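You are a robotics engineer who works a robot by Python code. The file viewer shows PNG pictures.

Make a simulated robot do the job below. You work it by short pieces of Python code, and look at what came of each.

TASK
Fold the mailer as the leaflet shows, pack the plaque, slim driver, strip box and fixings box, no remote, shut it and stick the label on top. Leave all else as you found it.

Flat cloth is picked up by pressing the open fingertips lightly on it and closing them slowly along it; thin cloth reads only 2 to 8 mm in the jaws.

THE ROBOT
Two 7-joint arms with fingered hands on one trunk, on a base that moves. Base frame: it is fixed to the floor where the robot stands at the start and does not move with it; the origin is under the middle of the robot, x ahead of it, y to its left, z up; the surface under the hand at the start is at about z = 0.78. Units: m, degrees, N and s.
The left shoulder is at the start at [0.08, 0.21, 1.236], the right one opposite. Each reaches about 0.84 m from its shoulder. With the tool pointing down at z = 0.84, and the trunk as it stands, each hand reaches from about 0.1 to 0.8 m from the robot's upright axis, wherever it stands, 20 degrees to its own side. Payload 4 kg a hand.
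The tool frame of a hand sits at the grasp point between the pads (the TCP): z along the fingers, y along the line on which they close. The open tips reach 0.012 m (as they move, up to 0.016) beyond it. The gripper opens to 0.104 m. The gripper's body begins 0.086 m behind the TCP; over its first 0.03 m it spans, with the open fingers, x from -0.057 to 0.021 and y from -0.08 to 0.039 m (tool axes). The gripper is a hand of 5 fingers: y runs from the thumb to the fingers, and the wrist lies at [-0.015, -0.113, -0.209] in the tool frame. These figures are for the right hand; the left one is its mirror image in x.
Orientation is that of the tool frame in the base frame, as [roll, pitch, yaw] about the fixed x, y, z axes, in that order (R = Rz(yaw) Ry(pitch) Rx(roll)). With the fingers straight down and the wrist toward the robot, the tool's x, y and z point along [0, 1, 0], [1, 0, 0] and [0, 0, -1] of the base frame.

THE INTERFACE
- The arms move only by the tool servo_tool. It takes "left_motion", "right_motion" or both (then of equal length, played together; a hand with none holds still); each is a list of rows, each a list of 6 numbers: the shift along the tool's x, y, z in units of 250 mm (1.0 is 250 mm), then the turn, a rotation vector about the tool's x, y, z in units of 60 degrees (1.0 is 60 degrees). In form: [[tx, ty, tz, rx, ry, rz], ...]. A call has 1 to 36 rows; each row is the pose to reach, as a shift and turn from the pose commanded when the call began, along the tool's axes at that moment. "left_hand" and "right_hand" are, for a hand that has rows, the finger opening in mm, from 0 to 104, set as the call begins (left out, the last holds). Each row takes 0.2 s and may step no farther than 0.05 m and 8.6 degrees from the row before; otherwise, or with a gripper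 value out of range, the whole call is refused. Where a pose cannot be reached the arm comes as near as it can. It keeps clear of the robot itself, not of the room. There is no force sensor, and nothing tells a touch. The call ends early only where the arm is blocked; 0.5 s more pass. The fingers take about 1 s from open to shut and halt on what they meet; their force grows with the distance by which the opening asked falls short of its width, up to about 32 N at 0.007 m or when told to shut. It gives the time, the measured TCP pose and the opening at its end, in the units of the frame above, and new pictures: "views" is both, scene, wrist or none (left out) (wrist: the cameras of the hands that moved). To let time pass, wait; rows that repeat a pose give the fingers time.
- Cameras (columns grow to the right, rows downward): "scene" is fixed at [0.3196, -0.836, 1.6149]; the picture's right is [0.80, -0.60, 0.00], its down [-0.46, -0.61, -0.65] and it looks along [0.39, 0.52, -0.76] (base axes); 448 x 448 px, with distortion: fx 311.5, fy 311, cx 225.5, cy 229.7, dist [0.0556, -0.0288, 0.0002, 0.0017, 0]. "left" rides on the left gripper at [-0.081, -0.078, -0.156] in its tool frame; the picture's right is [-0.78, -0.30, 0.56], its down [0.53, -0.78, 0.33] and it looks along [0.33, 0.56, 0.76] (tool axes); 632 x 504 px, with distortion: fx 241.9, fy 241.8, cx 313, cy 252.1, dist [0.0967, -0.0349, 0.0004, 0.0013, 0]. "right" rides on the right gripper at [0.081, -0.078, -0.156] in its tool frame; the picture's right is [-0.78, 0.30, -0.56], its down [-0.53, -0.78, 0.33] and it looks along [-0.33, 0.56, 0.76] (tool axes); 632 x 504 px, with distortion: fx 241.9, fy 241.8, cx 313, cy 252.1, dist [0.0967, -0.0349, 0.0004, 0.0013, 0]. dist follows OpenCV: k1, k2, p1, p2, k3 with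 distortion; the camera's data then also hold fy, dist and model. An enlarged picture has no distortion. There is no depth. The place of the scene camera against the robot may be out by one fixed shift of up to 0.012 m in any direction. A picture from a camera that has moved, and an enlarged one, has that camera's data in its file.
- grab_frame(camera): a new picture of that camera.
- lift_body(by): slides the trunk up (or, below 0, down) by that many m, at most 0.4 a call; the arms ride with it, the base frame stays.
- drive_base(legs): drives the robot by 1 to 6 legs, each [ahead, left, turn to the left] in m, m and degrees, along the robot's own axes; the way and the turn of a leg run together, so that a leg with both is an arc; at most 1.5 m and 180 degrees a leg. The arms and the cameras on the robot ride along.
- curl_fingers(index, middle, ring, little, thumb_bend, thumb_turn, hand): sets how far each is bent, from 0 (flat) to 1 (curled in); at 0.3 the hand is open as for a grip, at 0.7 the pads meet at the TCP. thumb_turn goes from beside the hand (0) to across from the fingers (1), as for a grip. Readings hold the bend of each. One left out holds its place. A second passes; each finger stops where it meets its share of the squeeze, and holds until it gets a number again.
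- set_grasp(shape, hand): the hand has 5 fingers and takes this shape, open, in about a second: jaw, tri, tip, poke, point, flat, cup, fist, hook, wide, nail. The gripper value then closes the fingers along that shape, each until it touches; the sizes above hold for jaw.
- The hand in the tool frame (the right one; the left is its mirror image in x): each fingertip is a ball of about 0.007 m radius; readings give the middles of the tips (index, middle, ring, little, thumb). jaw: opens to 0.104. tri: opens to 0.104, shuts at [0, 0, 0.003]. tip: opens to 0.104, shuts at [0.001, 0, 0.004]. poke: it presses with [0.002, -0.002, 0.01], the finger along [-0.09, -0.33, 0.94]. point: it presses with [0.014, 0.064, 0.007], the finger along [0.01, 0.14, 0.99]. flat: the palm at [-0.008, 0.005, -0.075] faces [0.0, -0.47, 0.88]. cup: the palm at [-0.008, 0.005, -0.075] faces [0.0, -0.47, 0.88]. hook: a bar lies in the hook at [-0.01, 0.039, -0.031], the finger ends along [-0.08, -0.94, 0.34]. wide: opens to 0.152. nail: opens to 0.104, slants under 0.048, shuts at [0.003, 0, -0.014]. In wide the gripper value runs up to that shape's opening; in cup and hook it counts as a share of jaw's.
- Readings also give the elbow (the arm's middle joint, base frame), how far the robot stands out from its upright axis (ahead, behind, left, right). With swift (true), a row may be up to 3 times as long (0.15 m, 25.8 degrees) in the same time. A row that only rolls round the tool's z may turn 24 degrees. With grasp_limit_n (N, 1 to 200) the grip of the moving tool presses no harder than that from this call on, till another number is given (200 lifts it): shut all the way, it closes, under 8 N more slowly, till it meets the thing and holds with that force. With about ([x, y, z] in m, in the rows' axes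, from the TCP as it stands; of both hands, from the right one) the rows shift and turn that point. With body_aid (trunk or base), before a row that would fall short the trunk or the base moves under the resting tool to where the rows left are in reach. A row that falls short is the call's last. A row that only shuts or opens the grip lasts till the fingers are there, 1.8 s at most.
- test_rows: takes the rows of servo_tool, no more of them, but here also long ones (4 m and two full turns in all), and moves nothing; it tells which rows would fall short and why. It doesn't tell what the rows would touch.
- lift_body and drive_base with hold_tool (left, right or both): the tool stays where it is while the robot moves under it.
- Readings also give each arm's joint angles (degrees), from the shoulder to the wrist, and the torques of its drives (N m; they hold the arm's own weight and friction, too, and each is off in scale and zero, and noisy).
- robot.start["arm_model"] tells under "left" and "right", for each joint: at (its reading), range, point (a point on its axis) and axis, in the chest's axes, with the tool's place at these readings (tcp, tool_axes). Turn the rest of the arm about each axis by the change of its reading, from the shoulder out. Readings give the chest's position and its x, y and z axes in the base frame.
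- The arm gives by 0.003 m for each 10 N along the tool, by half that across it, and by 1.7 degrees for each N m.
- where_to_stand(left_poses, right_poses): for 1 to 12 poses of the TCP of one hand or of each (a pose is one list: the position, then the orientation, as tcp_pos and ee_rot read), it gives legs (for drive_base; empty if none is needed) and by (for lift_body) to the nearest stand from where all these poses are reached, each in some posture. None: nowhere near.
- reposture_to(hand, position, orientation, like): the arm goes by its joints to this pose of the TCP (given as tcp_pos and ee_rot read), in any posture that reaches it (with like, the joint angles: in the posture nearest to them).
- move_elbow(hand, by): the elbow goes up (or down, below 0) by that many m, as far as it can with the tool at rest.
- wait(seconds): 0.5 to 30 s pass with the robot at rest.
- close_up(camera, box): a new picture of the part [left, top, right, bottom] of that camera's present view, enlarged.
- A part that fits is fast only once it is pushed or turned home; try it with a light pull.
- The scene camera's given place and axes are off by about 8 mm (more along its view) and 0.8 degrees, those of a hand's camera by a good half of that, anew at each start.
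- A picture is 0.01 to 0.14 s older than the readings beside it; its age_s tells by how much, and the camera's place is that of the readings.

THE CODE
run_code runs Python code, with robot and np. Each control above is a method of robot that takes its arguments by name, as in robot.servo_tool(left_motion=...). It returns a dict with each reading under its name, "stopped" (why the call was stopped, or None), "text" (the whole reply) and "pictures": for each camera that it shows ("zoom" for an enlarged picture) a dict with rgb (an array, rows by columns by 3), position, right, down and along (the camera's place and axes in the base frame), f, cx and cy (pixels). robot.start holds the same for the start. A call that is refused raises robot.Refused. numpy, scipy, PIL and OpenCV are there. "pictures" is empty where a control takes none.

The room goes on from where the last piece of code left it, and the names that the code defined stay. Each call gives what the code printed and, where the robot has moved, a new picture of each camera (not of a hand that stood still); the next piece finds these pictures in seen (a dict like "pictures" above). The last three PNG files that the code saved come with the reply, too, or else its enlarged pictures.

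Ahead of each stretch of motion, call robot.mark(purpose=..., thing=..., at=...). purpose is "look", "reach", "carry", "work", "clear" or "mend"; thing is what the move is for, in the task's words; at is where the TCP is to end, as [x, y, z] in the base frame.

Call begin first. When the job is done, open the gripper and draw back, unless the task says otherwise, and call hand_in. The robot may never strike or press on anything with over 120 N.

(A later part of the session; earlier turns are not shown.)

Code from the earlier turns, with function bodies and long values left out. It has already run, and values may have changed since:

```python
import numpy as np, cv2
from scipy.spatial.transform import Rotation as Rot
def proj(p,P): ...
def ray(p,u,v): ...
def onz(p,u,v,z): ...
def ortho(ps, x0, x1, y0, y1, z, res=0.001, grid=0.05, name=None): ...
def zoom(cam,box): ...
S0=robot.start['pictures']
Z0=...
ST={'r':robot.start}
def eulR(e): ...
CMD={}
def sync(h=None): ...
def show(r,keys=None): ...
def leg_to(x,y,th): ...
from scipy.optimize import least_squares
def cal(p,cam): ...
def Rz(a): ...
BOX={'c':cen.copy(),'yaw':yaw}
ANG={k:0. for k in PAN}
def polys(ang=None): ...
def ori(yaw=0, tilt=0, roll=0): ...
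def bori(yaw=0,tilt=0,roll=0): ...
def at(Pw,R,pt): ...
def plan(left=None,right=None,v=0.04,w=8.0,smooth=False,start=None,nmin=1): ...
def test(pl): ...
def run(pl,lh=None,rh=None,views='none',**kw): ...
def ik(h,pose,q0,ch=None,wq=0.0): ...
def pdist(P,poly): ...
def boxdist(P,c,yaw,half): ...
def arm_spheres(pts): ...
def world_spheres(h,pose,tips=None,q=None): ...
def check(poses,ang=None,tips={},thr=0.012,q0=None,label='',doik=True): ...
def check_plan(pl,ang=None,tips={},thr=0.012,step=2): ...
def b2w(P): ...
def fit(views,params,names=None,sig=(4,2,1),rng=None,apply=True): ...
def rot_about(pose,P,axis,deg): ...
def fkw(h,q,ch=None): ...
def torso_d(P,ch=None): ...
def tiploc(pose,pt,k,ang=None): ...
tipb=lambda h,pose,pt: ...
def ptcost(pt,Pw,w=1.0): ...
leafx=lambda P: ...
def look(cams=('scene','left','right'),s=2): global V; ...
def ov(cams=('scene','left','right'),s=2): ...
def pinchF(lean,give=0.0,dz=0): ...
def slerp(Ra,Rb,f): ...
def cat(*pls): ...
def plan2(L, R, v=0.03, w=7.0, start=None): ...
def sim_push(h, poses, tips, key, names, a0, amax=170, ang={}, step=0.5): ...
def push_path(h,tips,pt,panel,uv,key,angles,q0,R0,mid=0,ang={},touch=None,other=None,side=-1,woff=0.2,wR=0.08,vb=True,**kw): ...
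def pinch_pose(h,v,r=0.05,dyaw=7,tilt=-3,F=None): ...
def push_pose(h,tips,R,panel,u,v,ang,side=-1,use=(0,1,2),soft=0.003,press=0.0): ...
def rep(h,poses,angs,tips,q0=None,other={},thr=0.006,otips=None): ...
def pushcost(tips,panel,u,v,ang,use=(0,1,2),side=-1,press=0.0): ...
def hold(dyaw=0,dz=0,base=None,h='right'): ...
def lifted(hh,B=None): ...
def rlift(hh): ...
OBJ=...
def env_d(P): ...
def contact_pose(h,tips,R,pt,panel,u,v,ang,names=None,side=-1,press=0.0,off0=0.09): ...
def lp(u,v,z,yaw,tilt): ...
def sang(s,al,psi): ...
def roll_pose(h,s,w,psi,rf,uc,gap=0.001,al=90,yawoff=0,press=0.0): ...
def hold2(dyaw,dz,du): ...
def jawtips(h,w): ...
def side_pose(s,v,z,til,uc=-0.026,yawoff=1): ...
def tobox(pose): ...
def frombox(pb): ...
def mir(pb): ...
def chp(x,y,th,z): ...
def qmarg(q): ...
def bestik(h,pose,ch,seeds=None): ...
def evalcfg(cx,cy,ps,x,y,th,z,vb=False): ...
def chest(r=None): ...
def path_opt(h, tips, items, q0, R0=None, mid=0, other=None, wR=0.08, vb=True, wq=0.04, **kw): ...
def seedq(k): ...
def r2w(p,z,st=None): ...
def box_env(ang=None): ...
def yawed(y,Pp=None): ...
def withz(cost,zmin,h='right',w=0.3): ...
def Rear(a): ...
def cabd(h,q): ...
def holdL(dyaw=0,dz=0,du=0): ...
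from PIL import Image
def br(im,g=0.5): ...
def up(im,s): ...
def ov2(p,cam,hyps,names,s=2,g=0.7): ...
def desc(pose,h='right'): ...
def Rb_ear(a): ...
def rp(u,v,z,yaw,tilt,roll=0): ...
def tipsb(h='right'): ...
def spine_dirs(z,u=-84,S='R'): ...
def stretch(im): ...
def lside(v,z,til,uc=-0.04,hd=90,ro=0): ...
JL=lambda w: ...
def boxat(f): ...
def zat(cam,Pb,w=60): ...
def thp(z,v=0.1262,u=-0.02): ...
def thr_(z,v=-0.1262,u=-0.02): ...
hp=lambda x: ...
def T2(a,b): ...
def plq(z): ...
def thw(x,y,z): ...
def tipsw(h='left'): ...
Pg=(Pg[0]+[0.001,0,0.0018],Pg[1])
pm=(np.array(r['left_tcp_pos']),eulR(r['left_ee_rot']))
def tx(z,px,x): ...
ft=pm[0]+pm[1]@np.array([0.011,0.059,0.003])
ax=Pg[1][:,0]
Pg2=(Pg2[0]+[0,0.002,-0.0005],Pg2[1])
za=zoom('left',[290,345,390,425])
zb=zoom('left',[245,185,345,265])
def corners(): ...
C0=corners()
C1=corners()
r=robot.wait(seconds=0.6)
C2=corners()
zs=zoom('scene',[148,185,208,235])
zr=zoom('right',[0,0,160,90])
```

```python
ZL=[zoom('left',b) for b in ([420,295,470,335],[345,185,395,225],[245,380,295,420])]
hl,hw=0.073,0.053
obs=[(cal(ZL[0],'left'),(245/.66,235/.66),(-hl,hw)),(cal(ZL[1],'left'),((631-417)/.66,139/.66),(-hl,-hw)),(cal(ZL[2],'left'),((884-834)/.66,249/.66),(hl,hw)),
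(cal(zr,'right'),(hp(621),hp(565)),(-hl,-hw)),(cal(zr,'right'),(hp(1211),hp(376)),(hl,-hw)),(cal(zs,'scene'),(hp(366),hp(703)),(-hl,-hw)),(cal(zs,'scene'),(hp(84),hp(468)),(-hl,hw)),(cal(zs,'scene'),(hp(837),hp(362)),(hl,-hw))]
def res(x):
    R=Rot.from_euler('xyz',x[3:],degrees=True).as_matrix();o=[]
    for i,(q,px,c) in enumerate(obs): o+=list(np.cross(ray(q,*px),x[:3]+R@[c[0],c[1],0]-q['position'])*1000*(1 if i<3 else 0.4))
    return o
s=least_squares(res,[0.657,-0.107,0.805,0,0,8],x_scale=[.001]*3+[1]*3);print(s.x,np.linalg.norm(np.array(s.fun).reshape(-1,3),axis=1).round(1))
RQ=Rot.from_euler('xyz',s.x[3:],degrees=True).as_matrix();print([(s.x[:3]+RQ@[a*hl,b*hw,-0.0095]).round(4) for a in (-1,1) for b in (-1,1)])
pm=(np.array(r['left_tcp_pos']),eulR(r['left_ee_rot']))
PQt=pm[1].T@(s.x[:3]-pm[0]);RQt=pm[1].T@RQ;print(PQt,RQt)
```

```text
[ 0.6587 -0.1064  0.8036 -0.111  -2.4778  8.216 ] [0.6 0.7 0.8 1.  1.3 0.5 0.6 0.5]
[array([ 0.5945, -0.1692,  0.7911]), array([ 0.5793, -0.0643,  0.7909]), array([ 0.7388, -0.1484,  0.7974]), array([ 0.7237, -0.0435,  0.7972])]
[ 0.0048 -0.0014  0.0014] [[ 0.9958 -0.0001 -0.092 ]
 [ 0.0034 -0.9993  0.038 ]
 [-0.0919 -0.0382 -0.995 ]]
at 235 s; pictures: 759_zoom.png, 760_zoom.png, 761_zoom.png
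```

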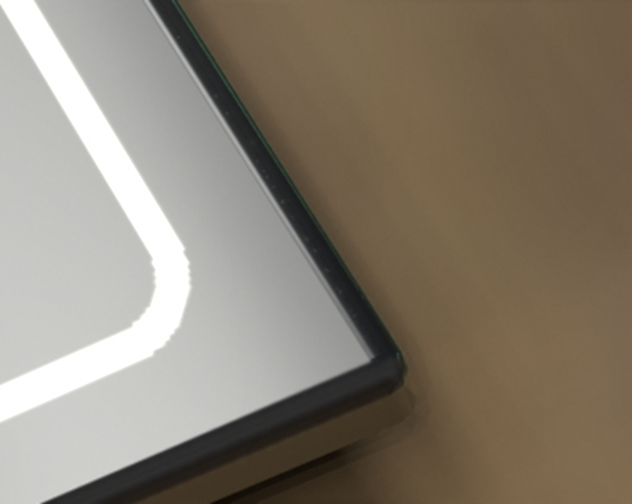

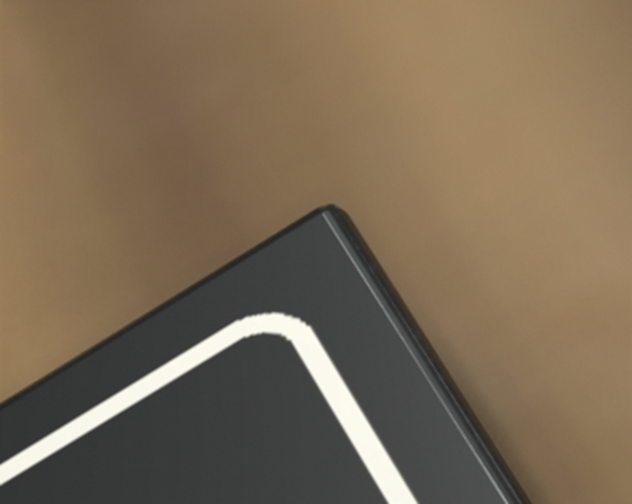

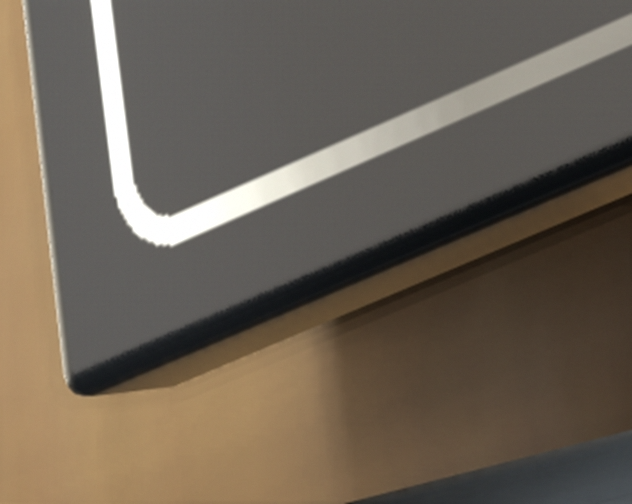

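```python
look();fit([(V[c],c) for c in V],['x','y','yaw'],rng={'yaw':2});ANG.update({'B':89,'lid':0.5,'F':90})
def pq(c,yaw,pitch=0):
    Rt=Rot.from_euler('xyz',[0,pitch,yaw],degrees=True).as_matrix()@RQt.T;return (np.array(c,float)-Rt@PQt,Rt)
yb=BOX['yaw']+90
TG=b2w([0.0,-0.025,0.011])
WP=[pq([0.660,-0.112,0.835],9,-2),pq([0.660,-0.122,0.885],12,-1),pq([0.659,-0.15,0.908],20),pq([0.657,-0.22,0.912],42),pq([0.655,-0.31,0.912],63),pq([TG[0],TG[1]+0.015,0.908],yb),pq([TG[0],TG[1],0.895],yb)]
plC=plan(left=WP,v=0.022,w=5,smooth=True);print(len(plC['left']))
TP_=np.array(r['left_fingertips']);Q={}
def plq_clear(p):
    R=p[1]@RQt;c=p[0]+p[1]@PQt;P=np.array([c+R@[a*0.074,b*0.054,-0.0095*k] for a in np.linspace(-1,1,9) for b in np.linspace(-1,1,7) for k in (0,1)])
    D={k:pdist(P,Pl).min() for k,Pl in polys().items()};D['disp']=boxdist(P,[0.701,0.03,0.818],2,[0.057,0.06,0.038]).min();k=min(D,key=D.get);return k,round(D[k]*1000)
for p in plC['left'][::2]+[pq(TG+[0,0,0.04],yb),pq(TG,yb)]:
    print(plq_clear(p),end=' ');Q=check({'left':p,'right':CMD['right']},None,{'left':TP_},0.012,Q)
t=test(cat(plC,{'left':[pq(TG,yb)]}))
```

```text
fit [ 0.6679 -0.3832  0.7825] {'yaw': -18.22, 'roll': 0.0, 'pitch': 0.0} {} 2640.5
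19
('disp', 17)  l q[85, 35, -103, 69, 82, -54, -81] el[0.41, 0.13, 1.14]; l.th1-disp 7; r q[-47, -17, 65, 116, 42, -81, -44] el[0.13, -0.46, 1.1]; LR arm-arm 357
('disp', 22)  l q[88, 38, -105, 79, 79, -56, -70] el[0.41, 0.14, 1.15]; r q[-47, -17, 65, 116, 42, -81, -44] el[0.13, -0.46, 1.1]; LR arm-arm 359
('oL', 32)  l q[89, 38, -106, 88, 72, -55, -54] el[0.4, 0.15, 1.15]; r q[-47, -17, 65, 116, 42, -81, -44] el[0.13, -0.46, 1.1]; LR arm-arm 360
('oL', 30)  l q[90, 35, -109, 93, 59, -50, -36] el[0.4, 0.13, 1.14]; r q[-47, -17, 65, 116, 42, -81, -44] el[0.13, -0.46, 1.1]; LR idx1-idx1 353
('oL', 32)  l q[92, 28, -112, 96, 43, -48, -18] el[0.38, 0.11, 1.13]; r q[-47, -17, 65, 116, 42, -81, -44] el[0.13, -0.46, 1.1]; LR cam-cam 324
('oL', 32)  l q[93, 19, -115, 97, 24, -50, -2] el[0.37, 0.07, 1.1]; r q[-47, -17, 65, 116, 42, -81, -44] el[0.13, -0.46, 1.1]; LR cam-palm 275
('oL', 32)  l q[94, 7, -117, 95, 4, -52, 12] el[0.35, 0.01, 1.09]; r q[-47, -17, 65, 116, 42, -81, -44] el[0.13, -0.46, 1.1]; LR cam-palm 213
('oL', 32)  l q[94, -5, -116, 90, -12, -53, 21] el[0.33, -0.05, 1.09]; r q[-47, -17, 65, 116, 42, -81, -44] el[0.13, -0.46, 1.1]; LR cam-palm 155
('F', 35)  l q[96, -18, -115, 82, -26, -51, 24] el[0.32, -0.12, 1.1]; r q[-47, -17, 65, 116, 42, -81, -44] el[0.13, -0.46, 1.1]; LR cam-idx0 106
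('sR', 32)  l q[99, -26, -115, 72, -37, -46, 29] el[0.32, -0.16, 1.11]; r q[-47, -17, 65, 116, 42, -81, -44] el[0.13, -0.46, 1.1]; LR cam-idx0 67
('iR', 29)  l q[103, -27, -113, 59, -43, -34, 34] el[0.33, -0.16, 1.11]; r q[-47, -17, 65, 116, 42, -81, -44] el[0.13, -0.46, 1.1]; LR cam-idx1 67
('base', 2)  l q[107, -31, -106, 48, -53, -24, 36] el[0.33, -0.19, 1.12]; l.th1-table 4; l.th1-base 2; l.mid1-B 12; r q[-47, -17, 65, 116, 42, -81, -44] el[0.13, -0.46, 1.1]; LR cam-idx1 77
every row is in reach
left fingertips at the last pose, as now bent (base frame): [[0.71, -0.435, 0.794], [0.716, -0.419, 0.791], [0.722, -0.403, 0.794], [0.726, -0.387, 0.812], [0.599, -0.393, 0.791]]
at 235 s; pictures: scene
```

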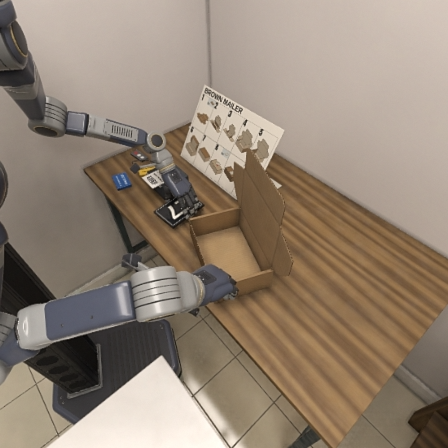

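```python
TG=b2w([0.0,0.005,0.011])
WP=[pq([0.660,-0.112,0.835],9,-2),pq([0.660,-0.122,0.885],12,-1),pq([0.659,-0.15,0.906],20),pq([0.658,-0.21,0.910],42),pq([0.660,-0.29,0.910],63),pq([TG[0]-0.002,TG[1]+0.02,0.906],yb-0.5),pq([TG[0],TG[1],0.893],yb)]
plC=plan(left=WP,v=0.021,w=4.5,smooth=True);print(len(plC['left']),min(plq_clear(p)[1] for p in plC['left']))
robot.mark(purpose='carry',thing='plaque',at=pq(TG,yb)[0].round(3).tolist())
r=run(plC);print(r['left_fingertips'])
C3=corners()
Image.fromarray(np.vstack([np.hstack([cv2.resize(br(c,.6),None,fx=.66,fy=.66) for c in C]) for C in (C2,C3)])).save('a.png')
look();fit([(V[c],c) for c in V],['x','y','yaw'],rng={'yaw':2},apply=False);print(tipsb('left').round(1))
```

```text
20 17
t 239.7 stopped None
left tcp [0.6667, -0.3825, 0.8915] rot [177.8, 5.4, 71.9] w 0.0965 elbow [0.3103, -0.1442, 1.1088] q [95.1, -23.9, -106.8, 76.2, -32.0, -45.2, 22.6]
right tcp [0.472, -0.56, 0.999] rot [179.8, 0.3, 105.0] w 0.05 elbow [0.1194, -0.4646, 1.1041] q [-45.4, -18.2, 63.0, 116.3, 42.6, -79.8, -43.8]
base [0.2141, -0.2123, -19.1] chest [0.2124, -0.2134, 1.384]
 err left [-2.6  0.8 -3.4] 0.17 tau [-0.28, -7.99, -1.35, 5.77, -0.09, 0.71, -0.02]
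["left joints allow a turn about the tool's z of: [30.0, -50.0]"]
[[-0.0057, 0.0556, 0.0035], [0.0108, 0.057, 0.004], [0.0278, 0.0568, 0.0012], [0.0428, 0.058, -0.0198], [-0.0008, -0.0616, -0.0003]]
fit [ 0.6718 -0.3816  0.7825] {'yaw': -18.21, 'roll': 0.0, 'pitch': 0.0} {} 2073.4
[[ 54.3  -5.4 108.2]
 [ 55.7  11.  106.2]
 [ 55.4  28.2 107.4]
 [ 55.7  45.1 126.9]
 [-62.9  -0.8 107. ]]
at 240 s; pictures: scene, left, a.png
```

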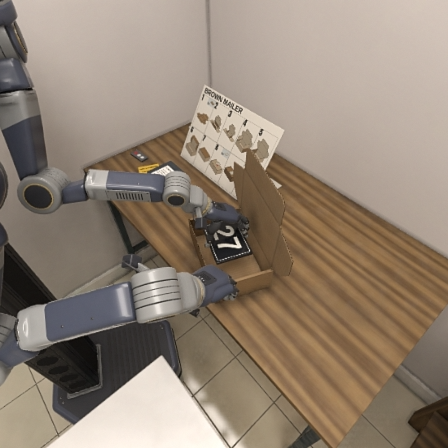

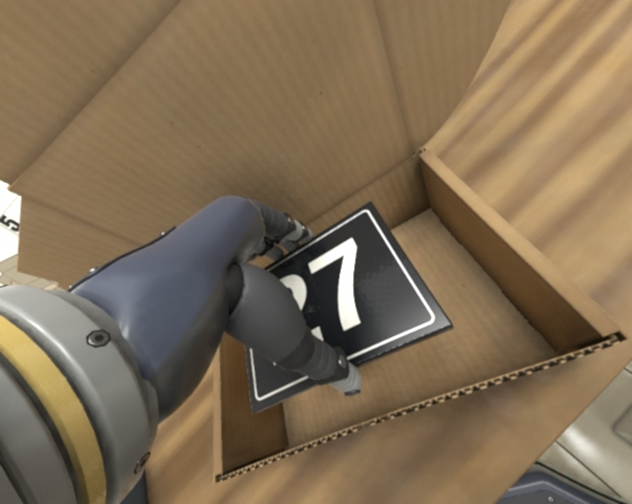

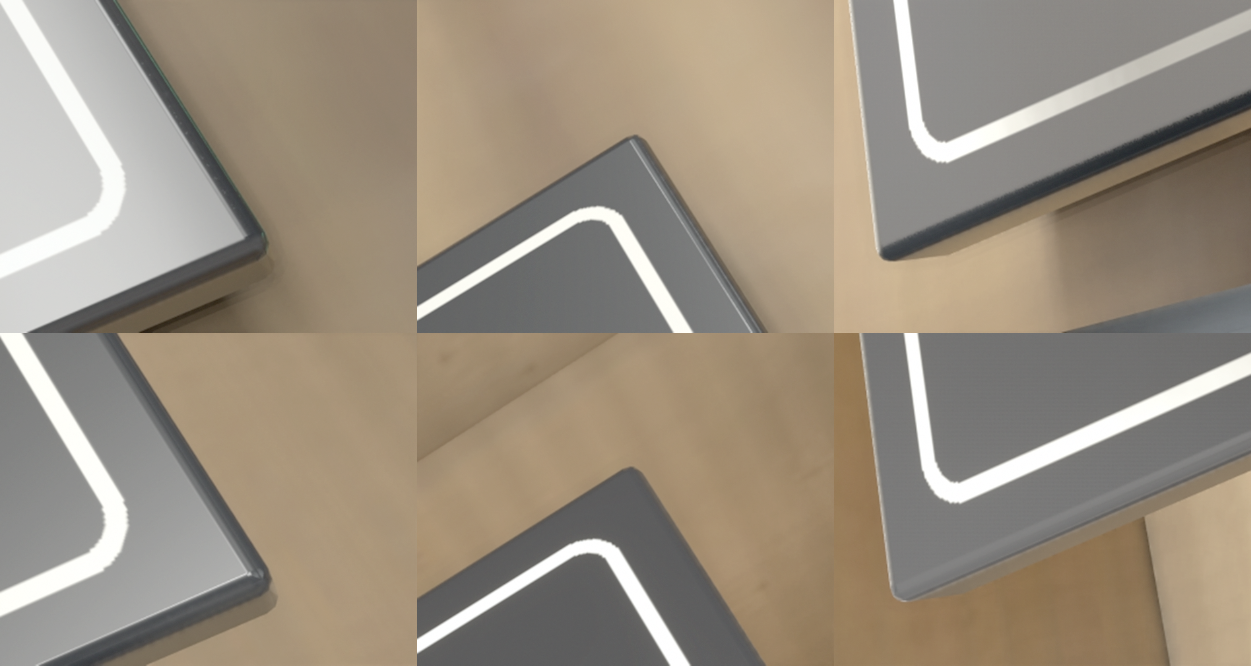

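```python
TG2=b2w([0.004,0.007,0.0125])
pl=plan(left=[pq(TG2+[0,0,0.05],yb),pq(TG2,yb)],v=0.018,w=4,smooth=True)
r=run(pl);print(tipsb('left').round(1))
```

```text
t 241.4 stopped None
left tcp [0.6722, -0.3806, 0.7961] rot [177.9, 5.3, 71.8] w 0.1014 elbow [0.329, -0.1697, 1.1183] q [104.9, -27.2, -102.6, 54.1, -41.3, -25.1, 24.9]
right tcp [0.4719, -0.5597, 0.9992] rot [179.8, 0.3, 105.0] w 0.05 elbow [0.1194, -0.4646, 1.1041] q [-45.4, -18.3, 63.0, 116.3, 42.7, -79.8, -43.8]
base [0.2141, -0.2123, -19.1] chest [0.2122, -0.213, 1.3842]
 err left [-1.5  2.  -0.8] 0.09 tau [0.01, -9.52, -1.01, 4.18, 0.04, 0.66, -0.01]
["left joints allow a turn about the tool's z of: [0.0, -20.0]"]
[[ 59.   -2.   12.7]
 [ 60.4  14.4  10.7]
 [ 60.1  31.6  11.9]
 [ 60.5  48.5  31.5]
 [-60.    3.5  11.4]]
at 241 s; pictures: scene, left
```

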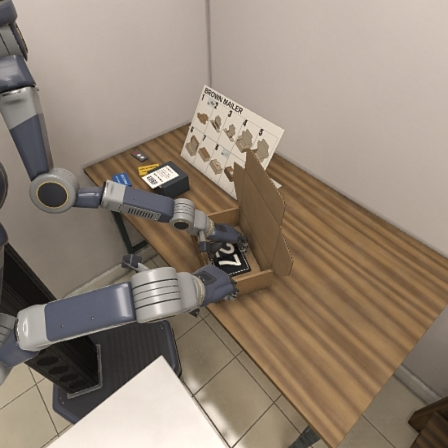

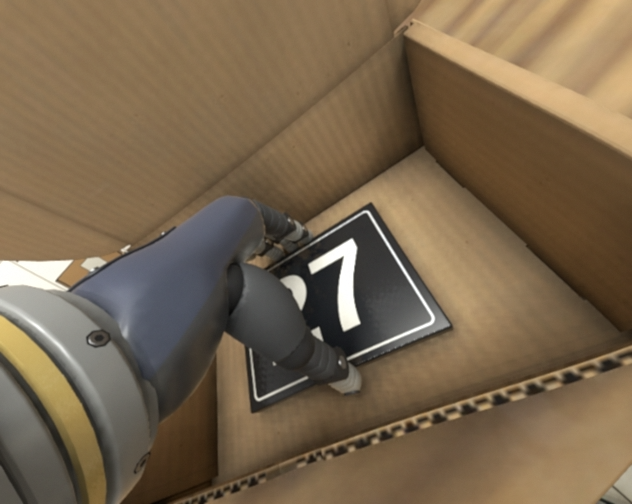

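```python
robot.mark(purpose='clear',thing='plaque',at=(CMD['left'][0]+[0,0,0.12]).round(3).tolist())
r=run({'left':[CMD['left']]},lh=114)
print(tipsb('left').round(1))
print(type(S0),list(S0.keys()) if isinstance(S0,dict) else len(S0),type(Z0),list(Z0.keys()) if isinstance(Z0,dict) else len(Z0))
pics=[(k,v) for k,v in globals().items() if isinstance(v,dict) and 'rgb' in v and 'position' in v]
for k,v in list(globals().items()):
    if isinstance(v,dict):
        pics+=[(k+'.'+str(kk),vv) for kk,vv in v.items() if isinstance(vv,dict) and 'rgb' in vv]
    if isinstance(v,list) and len(v)<60: pics+=[(k+'.%d'%i,vv) for i,vv in enumerate(v) if isinstance(vv,dict) and 'rgb' in vv]
for k,p in pics:
    uv,z=proj(p,np.array([0.99,0.28,0.79]));h_,w_=p['rgb'].shape[:2]
    if z>0 and 0<uv[0]<w_ and 0<uv[1]<h_: print(k,p['position'].round(2),uv.round(),round(p['f']))
```

```text
t 242.7 stopped None
left tcp [0.6718, -0.3806, 0.7957] rot [177.8, 5.3, 71.9] w 0.1136 elbow [0.329, -0.1697, 1.1183] q [104.8, -27.1, -102.5, 54.1, -41.5, -24.9, 25.1]
right tcp [0.4717, -0.5598, 0.9991] rot [179.7, 0.3, 105.0] w 0.05 elbow [0.1194, -0.4646, 1.1041] q [-45.4, -18.2, 63.0, 116.3, 42.6, -79.8, -43.8]
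base [0.2141, -0.2123, -19.1] chest [0.2119, -0.2131, 1.3841]
 err left [-1.9  2.  -1.2] 0.13 tau [-0.13, -8.71, -1.18, 4.73, 0.06, 0.7, -0.02]
["left joints allow a turn about the tool's z of: [0.0, -20.0]"]
[[ 66.6  -2.1  16. ]
 [ 67.1  14.6  12.8]
 [ 66.5  31.2  16.2]
 [ 61.7  49.   32.5]
 [-62.2   3.7  11.2]]
<class 'dict'> ['scene', 'right', 'left'] <class 'dict'> ['scL', 'scR', 'scG', 'rG', 'lG', 'rG2', 'lG2']
sc [ 0.32 -0.84  1.61] [197. 132.] 312
lc [0.32 0.19 1.16] [290. 126.] 242
lf [ 0.66 -0.23  1.31] [232. 416.] 242
zl [ 0.32 -0.84  1.61] [ 69. 203.] 1272
seen.scene [ 0.32 -0.84  1.61] [197. 132.] 312
S0.scene [ 0.32 -0.84  1.61] [197. 132.] 312
S0.left [0.32 0.19 1.16] [290. 126.] 242
tiles.0 [ 0.32 -0.84  1.61] [197. 132.] 312
T0.0 [ 0.32 -0.84  1.61] [197. 132.] 312
Z0.lG2 [0.32 0.19 1.16] [ 98. 108.] 783
L1.0 [ 0.66 -0.24  1.31] [230. 417.] 242
V.scene [ 0.32 -0.84  1.61] [197. 132.] 312
V.left [ 0.57 -0.42  1.05] [ 27. 432.] 242
at 243 s; pictures: scene, left
```

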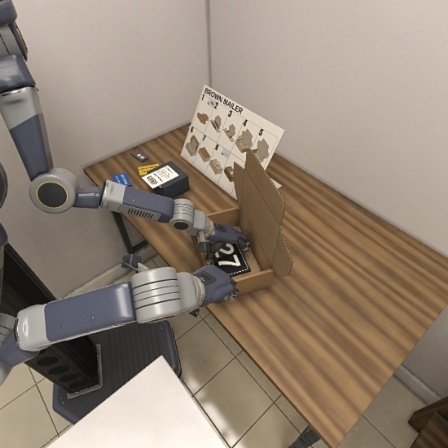

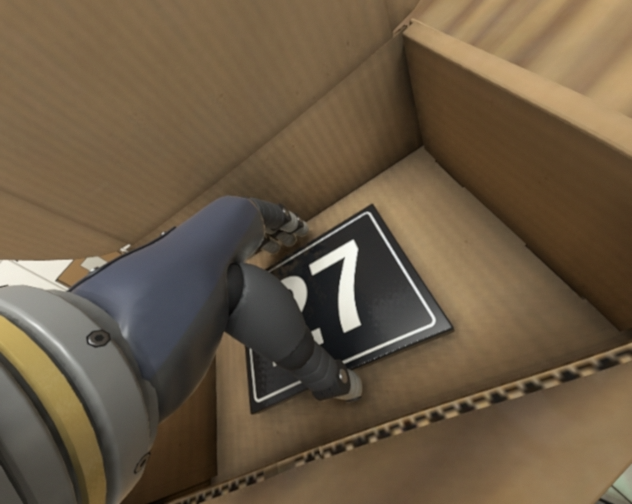

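```python
Image.fromarray(up(Z0['lG2']['rgb'],2)).save('a.png');Image.fromarray(up(S0['left']['rgb'],2)).save('b.png')
ortho(cal(Z0['lG2'],'left'),0.85,1.15,0.15,0.42,0.80,res=0.0004,grid=0.02,name='c.png')
```

```text
at 243 s; pictures: a.png, b.png, c.png
```

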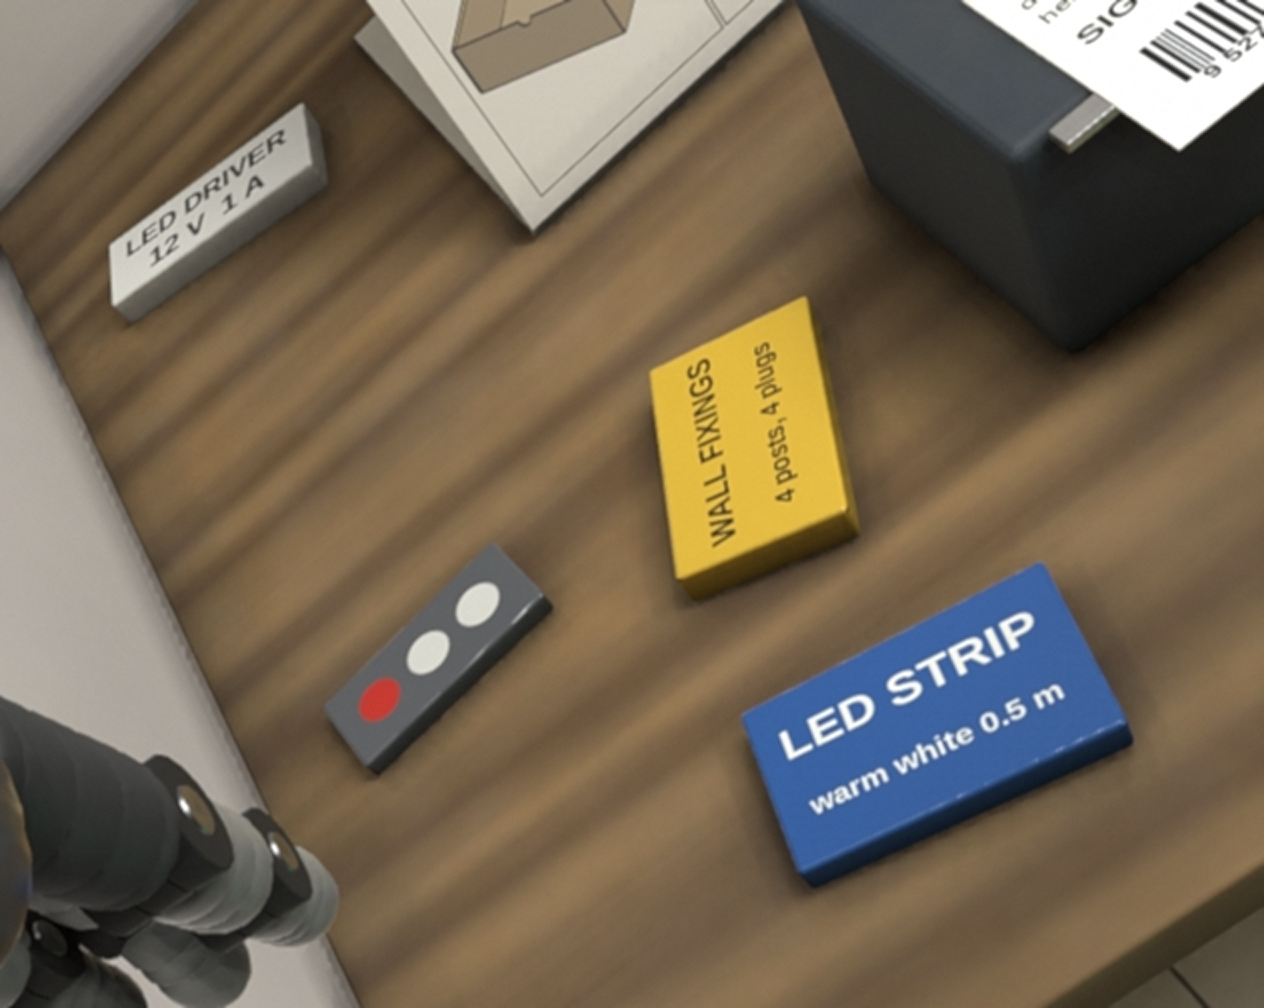

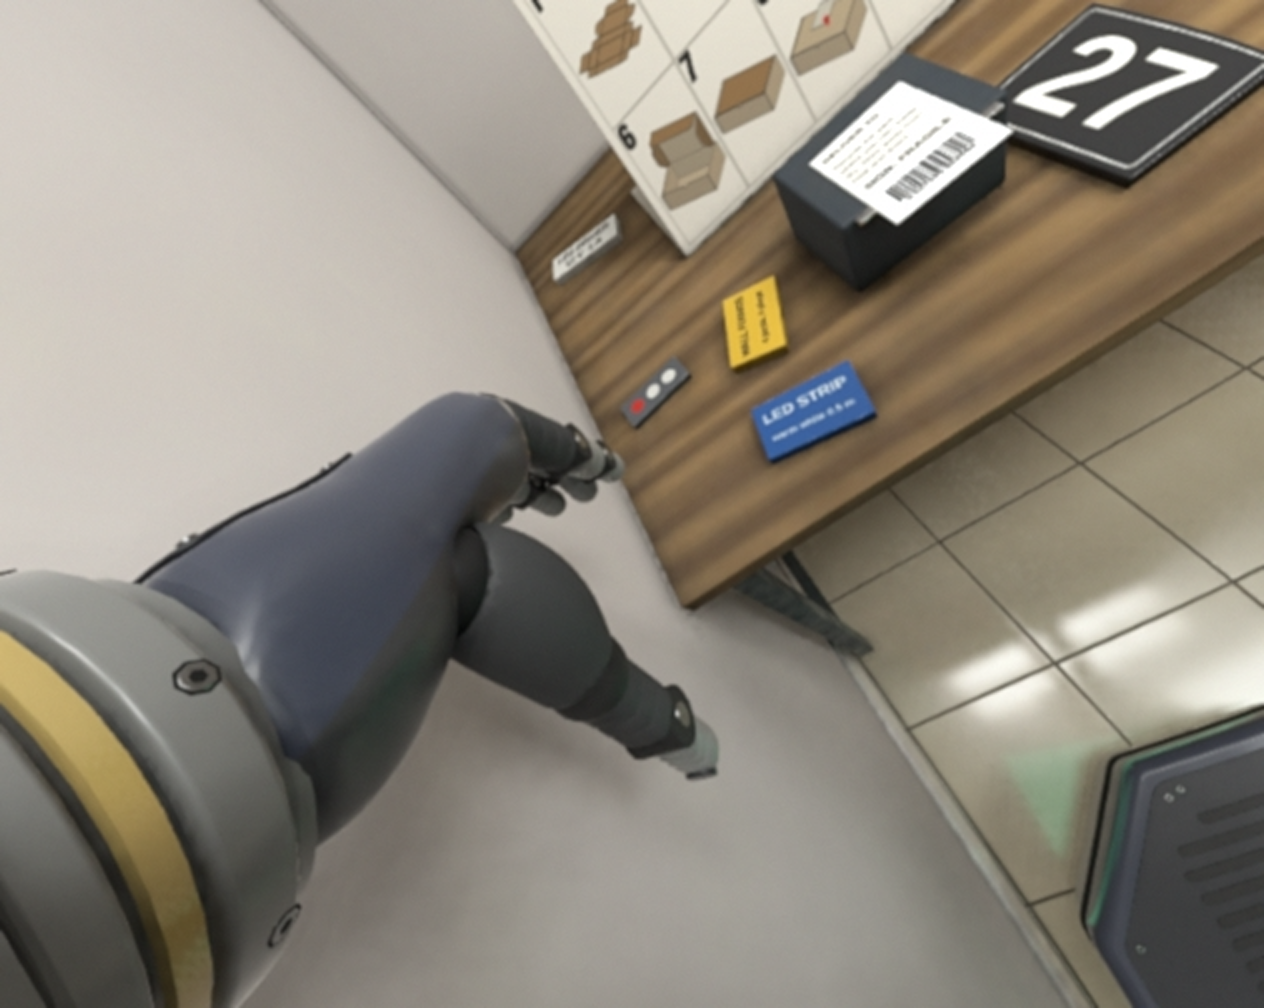

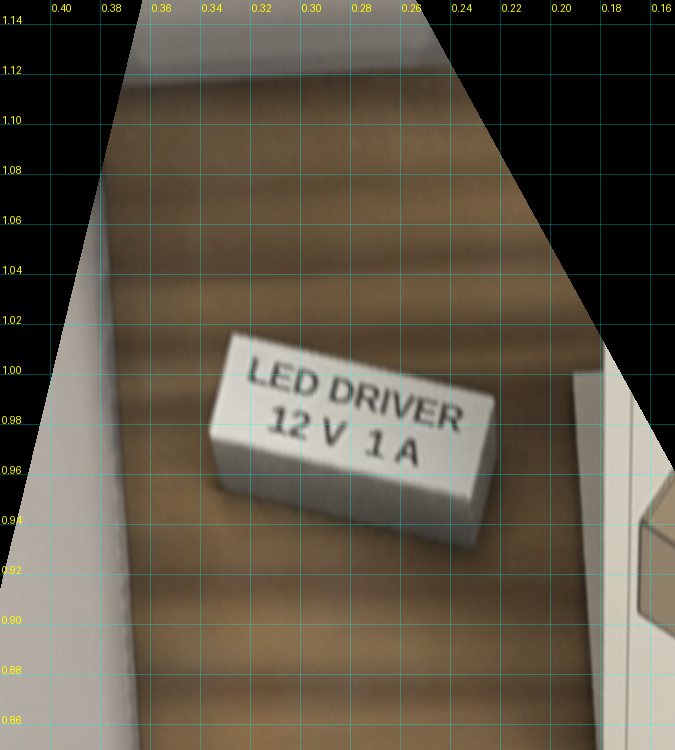

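```python
q2=cal(Z0['lG2'],'left')
for zt in (0.7925,0.795):
    Cn=np.array([onz(q2,hp(a),hp(b),zt) for a,b in ((110,243),(302,104),(312,166),(113,304))]);print(Cn.round(4).tolist())
print([onz(q2,hp(a),hp(b),0.781).round(4) for a,b in ((130,323),(328,183))])
DC=np.array([0.995,0.281]);DY=-13.7
OBJ.pop('plaque');OBJ['driver']=([DC[0],DC[1],0.787],DY,[0.02,0.055,0.0063])
def drv(z,hd=DY,dx=0.008): return at([DC[0],DC[1],z],ori(hd,0,0),[dx,0,0])
for st in ((0.375,-0.02,3,1.335),(0.385,-0.02,0,1.385),(0.37,-0.06,8,1.30)):
    ch=chp(*st)
    for z in (0.87,0.792):
        q,e,pts=ik('left',drv(z),[0,40,0,40,0,-50,0],ch)
        S,N=world_spheres('left',drv(z),JL(60));S=np.vstack([S,arm_spheres(pts)]);N=np.r_[N,['arm']*15];D=env_d(S[:,:3])
        print(st,z,q.round(),round(e,4),pts[3].round(2),{k:(str(N[(d-S[:,3]).argmin()]),round((d-S[:,3]).min()*1000)) for k,d in D.items() if k in('leaf','wallL')})
print(robot.where_to_stand(left_poses=[list(drv(z)[0])+list(Rot.from_matrix(drv(z)[1]).as_euler('xyz',degrees=True)) for z in (0.87,0.792)])['text'])
```

```text
[[1.0317, 0.3289, 0.7925], [1.0039, 0.2234, 0.7925], [0.9619, 0.2331, 0.7925], [0.9905, 0.3389, 0.7925]]
[[1.0268, 0.328, 0.795], [0.9992, 0.2232, 0.795], [0.9575, 0.2329, 0.795], [0.9859, 0.3379, 0.795]]
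[array([0.9893, 0.3392, 0.781 ]), array([0.9636, 0.2322, 0.781 ])]
(0.375, -0.02, 3, 1.335) 0.87 [ 12.  36.   1.  49.  21. -54. -37.] 0.0 [0.6  0.23 1.08] {'leaf': ('cam', 49), 'wallL': ('wristj', 19)}
(0.375, -0.02, 3, 1.335) 0.792 [ 12.  39.   1.  29.  27. -39. -47.] 0.0001 [0.61 0.24 1.09] {'leaf': ('cam', 15), 'wallL': ('wristj', 19)}
(0.385, -0.02, 0, 1.385) 0.87 [ 16.  33.   2.  45.  24. -48. -43.] 0.0 [0.6  0.23 1.12] {'leaf': ('cam', 49), 'wallL': ('wristj', 19)}
(0.385, -0.02, 0, 1.385) 0.792 [ 16.  40.   3.  18.  35. -31. -59.] 0.0001 [0.63 0.24 1.14] {'leaf': ('cam', 15), 'wallL': ('wristj', 19)}
(0.37, -0.06, 8, 1.3) 0.87 [ 10.  44.   1.  44.  22. -57. -40.] 0.0 [0.6  0.22 1.07] {'leaf': ('cam', 49), 'wallL': ('wristj', 19)}
(0.37, -0.06, 8, 1.3) 0.792 [ 10.  47.   2.  24.  28. -42. -49.] 0.0001 [0.61 0.22 1.08] {'leaf': ('cam', 15), 'wallL': ('wristj', 19)}
legs: [[0.15, 0.15, 0.0]]
by: -0.2
at 243 s; pictures: scene
```

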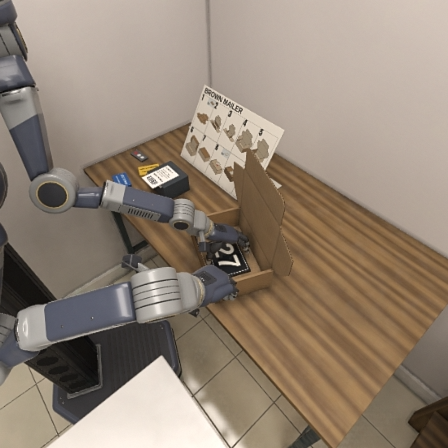

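```python
look();cs=cal(V['scene'],'scene')
zs=zoom('scene',[20,170,200,430]);c2=cal(zs,'scene')
im=up(br(zs['rgb'],.6),2)
def drawpts(im,q,P,col,s=2):
    uv,_=proj(q,np.array(P));cv2.polylines(im,[(((uv+.5)*s-.5)*8).astype(np.int32)],True,col,1,cv2.LINE_AA,3)
x0,y0,t0=ST['r']['robot x, y, heading']
for z in (0.35,0.78):
    drawpts(im,c2,[np.array([x0,y0,z])+Rz(t0)@[a,b,0] for a,b in ((-0.09,-0.07),(0.05,-0.07),(0.05,0.07),(-0.09,0.07))],(0,255,255))
for z in (0.0,0.25):
    drawpts(im,c2,[[0.39+0.285*np.cos(a),-0.01+0.285*np.sin(a),z] for a in np.linspace(0,6.28,40)],(255,255,0))
    drawpts(im,c2,[[x0+0.27*np.cos(a),y0+0.27*np.sin(a),z] for a in np.linspace(0,6.28,40)],(0,255,0))
Image.fromarray(im).save('a.png');print(onz(cs,137,272,0.0))
```

```text
[0.514  0.3056 0.    ]
at 243 s; pictures: a.png
```

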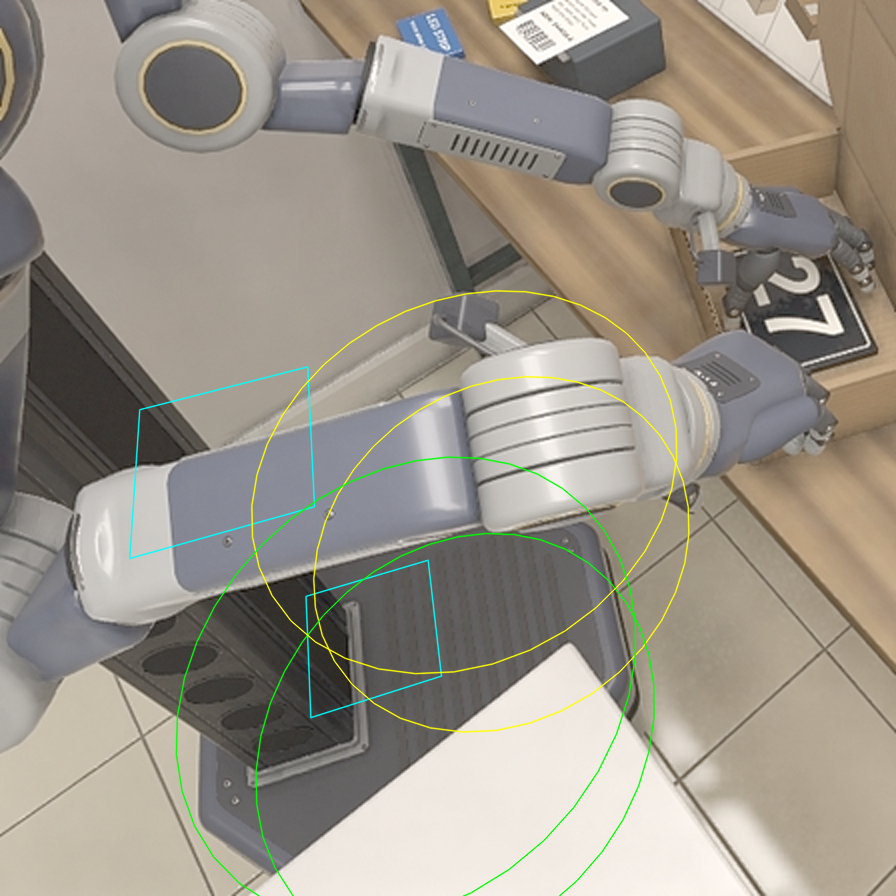

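```python
S2=(0.42,-0.03,0.0);H0=ST['r']['robot x, y, heading']
def fromrob(st,p,hd,tilt=0): return (np.array([st[0],st[1],0])+Rz(st[2])@np.array(p,float),ori(st[2]+hd,tilt,0))
LT_=fromrob(H0,[0.40,0.27,0.96],-14);RT_=fromrob(H0,[0.225,-0.27,1.05],10)
Lup=(CMD['left'][0]+[-0.005,0.005,0.125],bori(0,0,0))
q0,e,_=ik('left',Lup,[95,-24,-107,76,-32,-45,23]);q1,e1,pts=ik('left',LT_,[15,15,0,95,10,-75,-20]);print(q0.round(),q1.round(),e1,pts[3])
for f in np.linspace(0,1,9):
    q=q0*(1-f)+q1*f;p,R,pts=fkw('left',q);S,N=world_spheres('left',(p,R),JL(110),q)
    D=env_d(S[:,:3]);D.update({k:pdist(S[:,:3],P) for k,P in polys().items()});k=min(D,key=lambda k:(D[k]-S[:,3]).min())
    print(round(f,2),p.round(3),R[:,2].round(2),pts[3].round(2),k,round((D[k]-S[:,3]).min()*1000))
check({'right':RT_},None,{'right':jawtips('right',50)},0.06)
```

```text
[  98.  -29. -109.   79.  -38.  -53.   18.] [ 21.  -5.   4. 107.  24. -73. -40.] 8.033516716339667e-06 [ 0.3057 -0.0432  1.0877]
0.0 [ 0.669 -0.378  0.922] [ 0. -0. -1.] [ 0.31 -0.17  1.12] lid 13
0.12 [ 0.633 -0.334  0.885] [-0.13  0.03 -0.99] [ 0.29 -0.15  1.11] F 26
0.25 [ 0.608 -0.287  0.861] [-0.22  0.05 -0.98] [ 0.28 -0.13  1.11] sL 6
0.38 [ 0.596 -0.24   0.85 ] [-0.27  0.06 -0.96] [ 0.27 -0.11  1.11] sL -2
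0.5 [ 0.597 -0.195  0.85 ] [-0.28  0.07 -0.96] [ 0.27 -0.09  1.1 ] sL 3
0.62 [ 0.609 -0.156  0.863] [-0.26  0.06 -0.96] [ 0.27 -0.07  1.1 ] sL 43
0.75 [ 0.629 -0.125  0.886] [-0.21  0.05 -0.98] [ 0.28 -0.06  1.09] disp 71
0.88 [ 0.654 -0.102  0.919] [-0.12  0.03 -0.99] [ 0.29 -0.05  1.09] disp 67
1.0 [ 0.68  -0.088  0.96 ] [-0.  0. -1.] [ 0.31 -0.04  1.09] disp 94
 r q[-11, -56, 41, 141, 48, -59, -27] el[-0.04, -0.39, 1.23]
at 243 s; pictures: none, as the robot has not moved
```

```python
RT_=fromrob(H0,[0.28,-0.265,1.04],15)
Lv=(CMD['left'][0]+[-0.002,0.002,0.10],CMD['left'][1])
Lm=(np.array([0.655,-0.30,0.94]),ori(-22,0,0))
pl=plan(left=[Lv,Lm,LT_],right=[RT_],v=0.04,w=6)
check_plan(pl,None,{'left':JL(112),'right':jawtips('right',30)},0.012,3)
robot.mark(purpose='reach',thing='slim driver',at=drv(0.79)[0].round(3).tolist())
r=run(pl,rh=30)
```

```text
0 l q[102, -26, -106, 63, -35, -33, 23] el[0.32, -0.16, 1.11]; l.mid1-B 7; l.mid1-lid 11; r q[-45, -19, 62, 118, 42, -80, -41] el[0.11, -0.47, 1.1]; LR cam-idx0 106
3 l q[92, -16, -108, 87, -24, -55, 18] el[0.31, -0.11, 1.09]; r q[-38, -25, 56, 123, 42, -76, -34] el[0.08, -0.47, 1.12]; LR cam-idx0 144
6 l q[83, 18, -111, 104, 1, -63, 28] el[0.38, 0.06, 1.1]; r q[-32, -31, 51, 129, 42, -74, -29] el[0.05, -0.46, 1.13]; LR cam-palm 249
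9 l q[95, 44, -118, 108, 26, -50, 20] el[0.39, 0.17, 1.17]; r q[-26, -37, 47, 133, 42, -71, -25] el[0.03, -0.45, 1.15]; LR cam-cam 350
10 l q[97, 52, -118, 107, 36, -44, 14] el[0.38, 0.2, 1.21]; r q[-24, -39, 46, 135, 42, -70, -24] el[0.02, -0.44, 1.16]; LR arm-arm 372
t 245.6 stopped None
left tcp [0.6794, -0.0905, 0.9596] rot [179.9, 0.0, 57.2] w 0.1131 elbow [0.3072, -0.0685, 1.089] q [61.9, -7.8, -33.4, 107.9, 21.2, -74.1, -44.4]
right tcp [0.3894, -0.5536, 1.039] rot [179.8, 0.0, 85.9] w 0.0302 elbow [0.0167, -0.4295, 1.1651] q [-21.8, -39.9, 45.4, 135.1, 43.4, -69.0, -25.3]
base [0.2141, -0.2123, -19.1] chest [0.213, -0.2131, 1.3849]
 err left [-1.  -2.4 -0.4] 0.32 tau [-0.95, 1.54, 0.05, 5.14, 0.78, 0.49, 0.07]
 err right [-2.6  0.7 -1. ] 0.2 tau [-0.75, -2.21, 1.68, 4.07, 0.41, 0.82, -0.04]
["left joints allow a turn about the tool's z of: [200.0, -100.0]", "right joints allow a turn about the tool's z of: [100.0, -140.0]"]
at 246 s; pictures: scene, right, left
```

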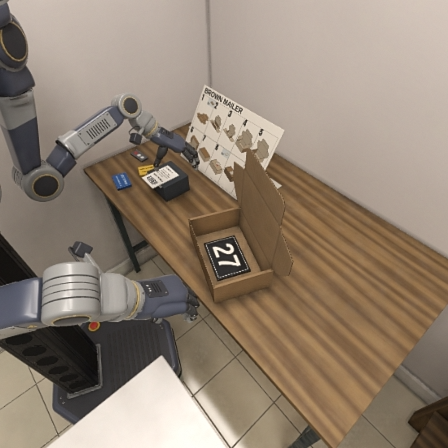

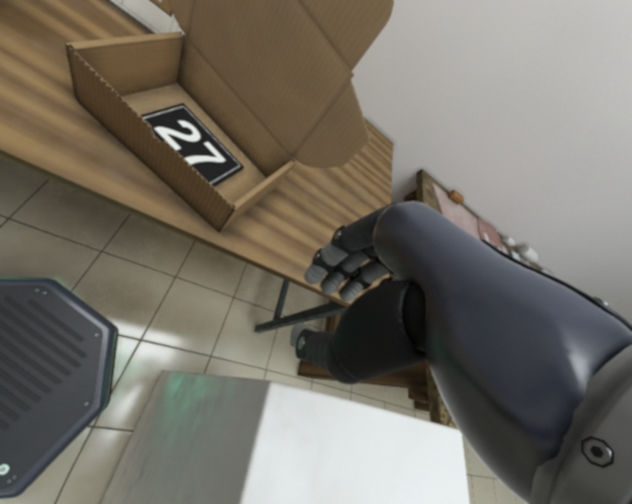

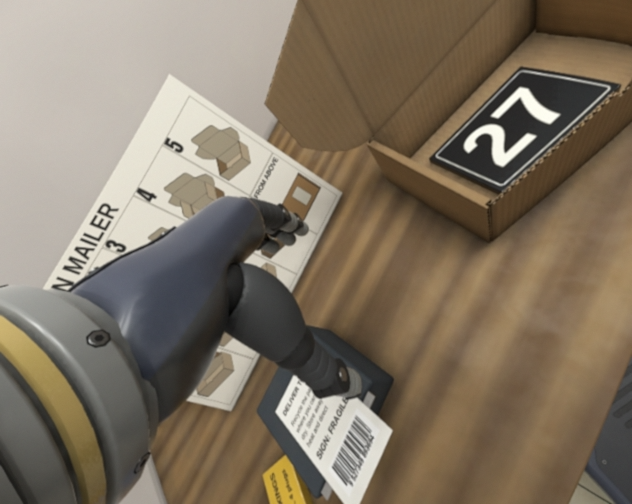

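```python
S2=(0.412,-0.03,0.0)
r=robot.drive_base(legs=[leg_to(*S2)]);show(r);sync()
look()
for zt in (0.7925,):
    ortho(cal(V['left'],'left'),0.88,1.10,0.15,0.42,zt,res=0.0003,grid=0.01,name='a.png')
Image.fromarray(up(V['left']['rgb'],2)).save('b.png')
```

```text
t 247.6 stopped None
left tcp [0.8132, 0.2407, 0.9616] rot [179.8, -0.2, 76.6] w 0.1131 elbow [0.4586, 0.1363, 1.0907] q [61.9, -7.8, -33.4, 108.0, 21.2, -74.2, -44.4]
right tcp [0.6937, -0.2944, 1.0383] rot [179.8, -0.1, 105.3] w 0.0302 elbow [0.3029, -0.2999, 1.163] q [-21.8, -40.0, 45.4, 135.1, 43.4, -69.0, -25.4]
base [0.4139, -0.0296, 0.2] chest [0.4123, -0.0321, 1.3844]
at 248 s; pictures: scene, right, left, a.png, b.png
```

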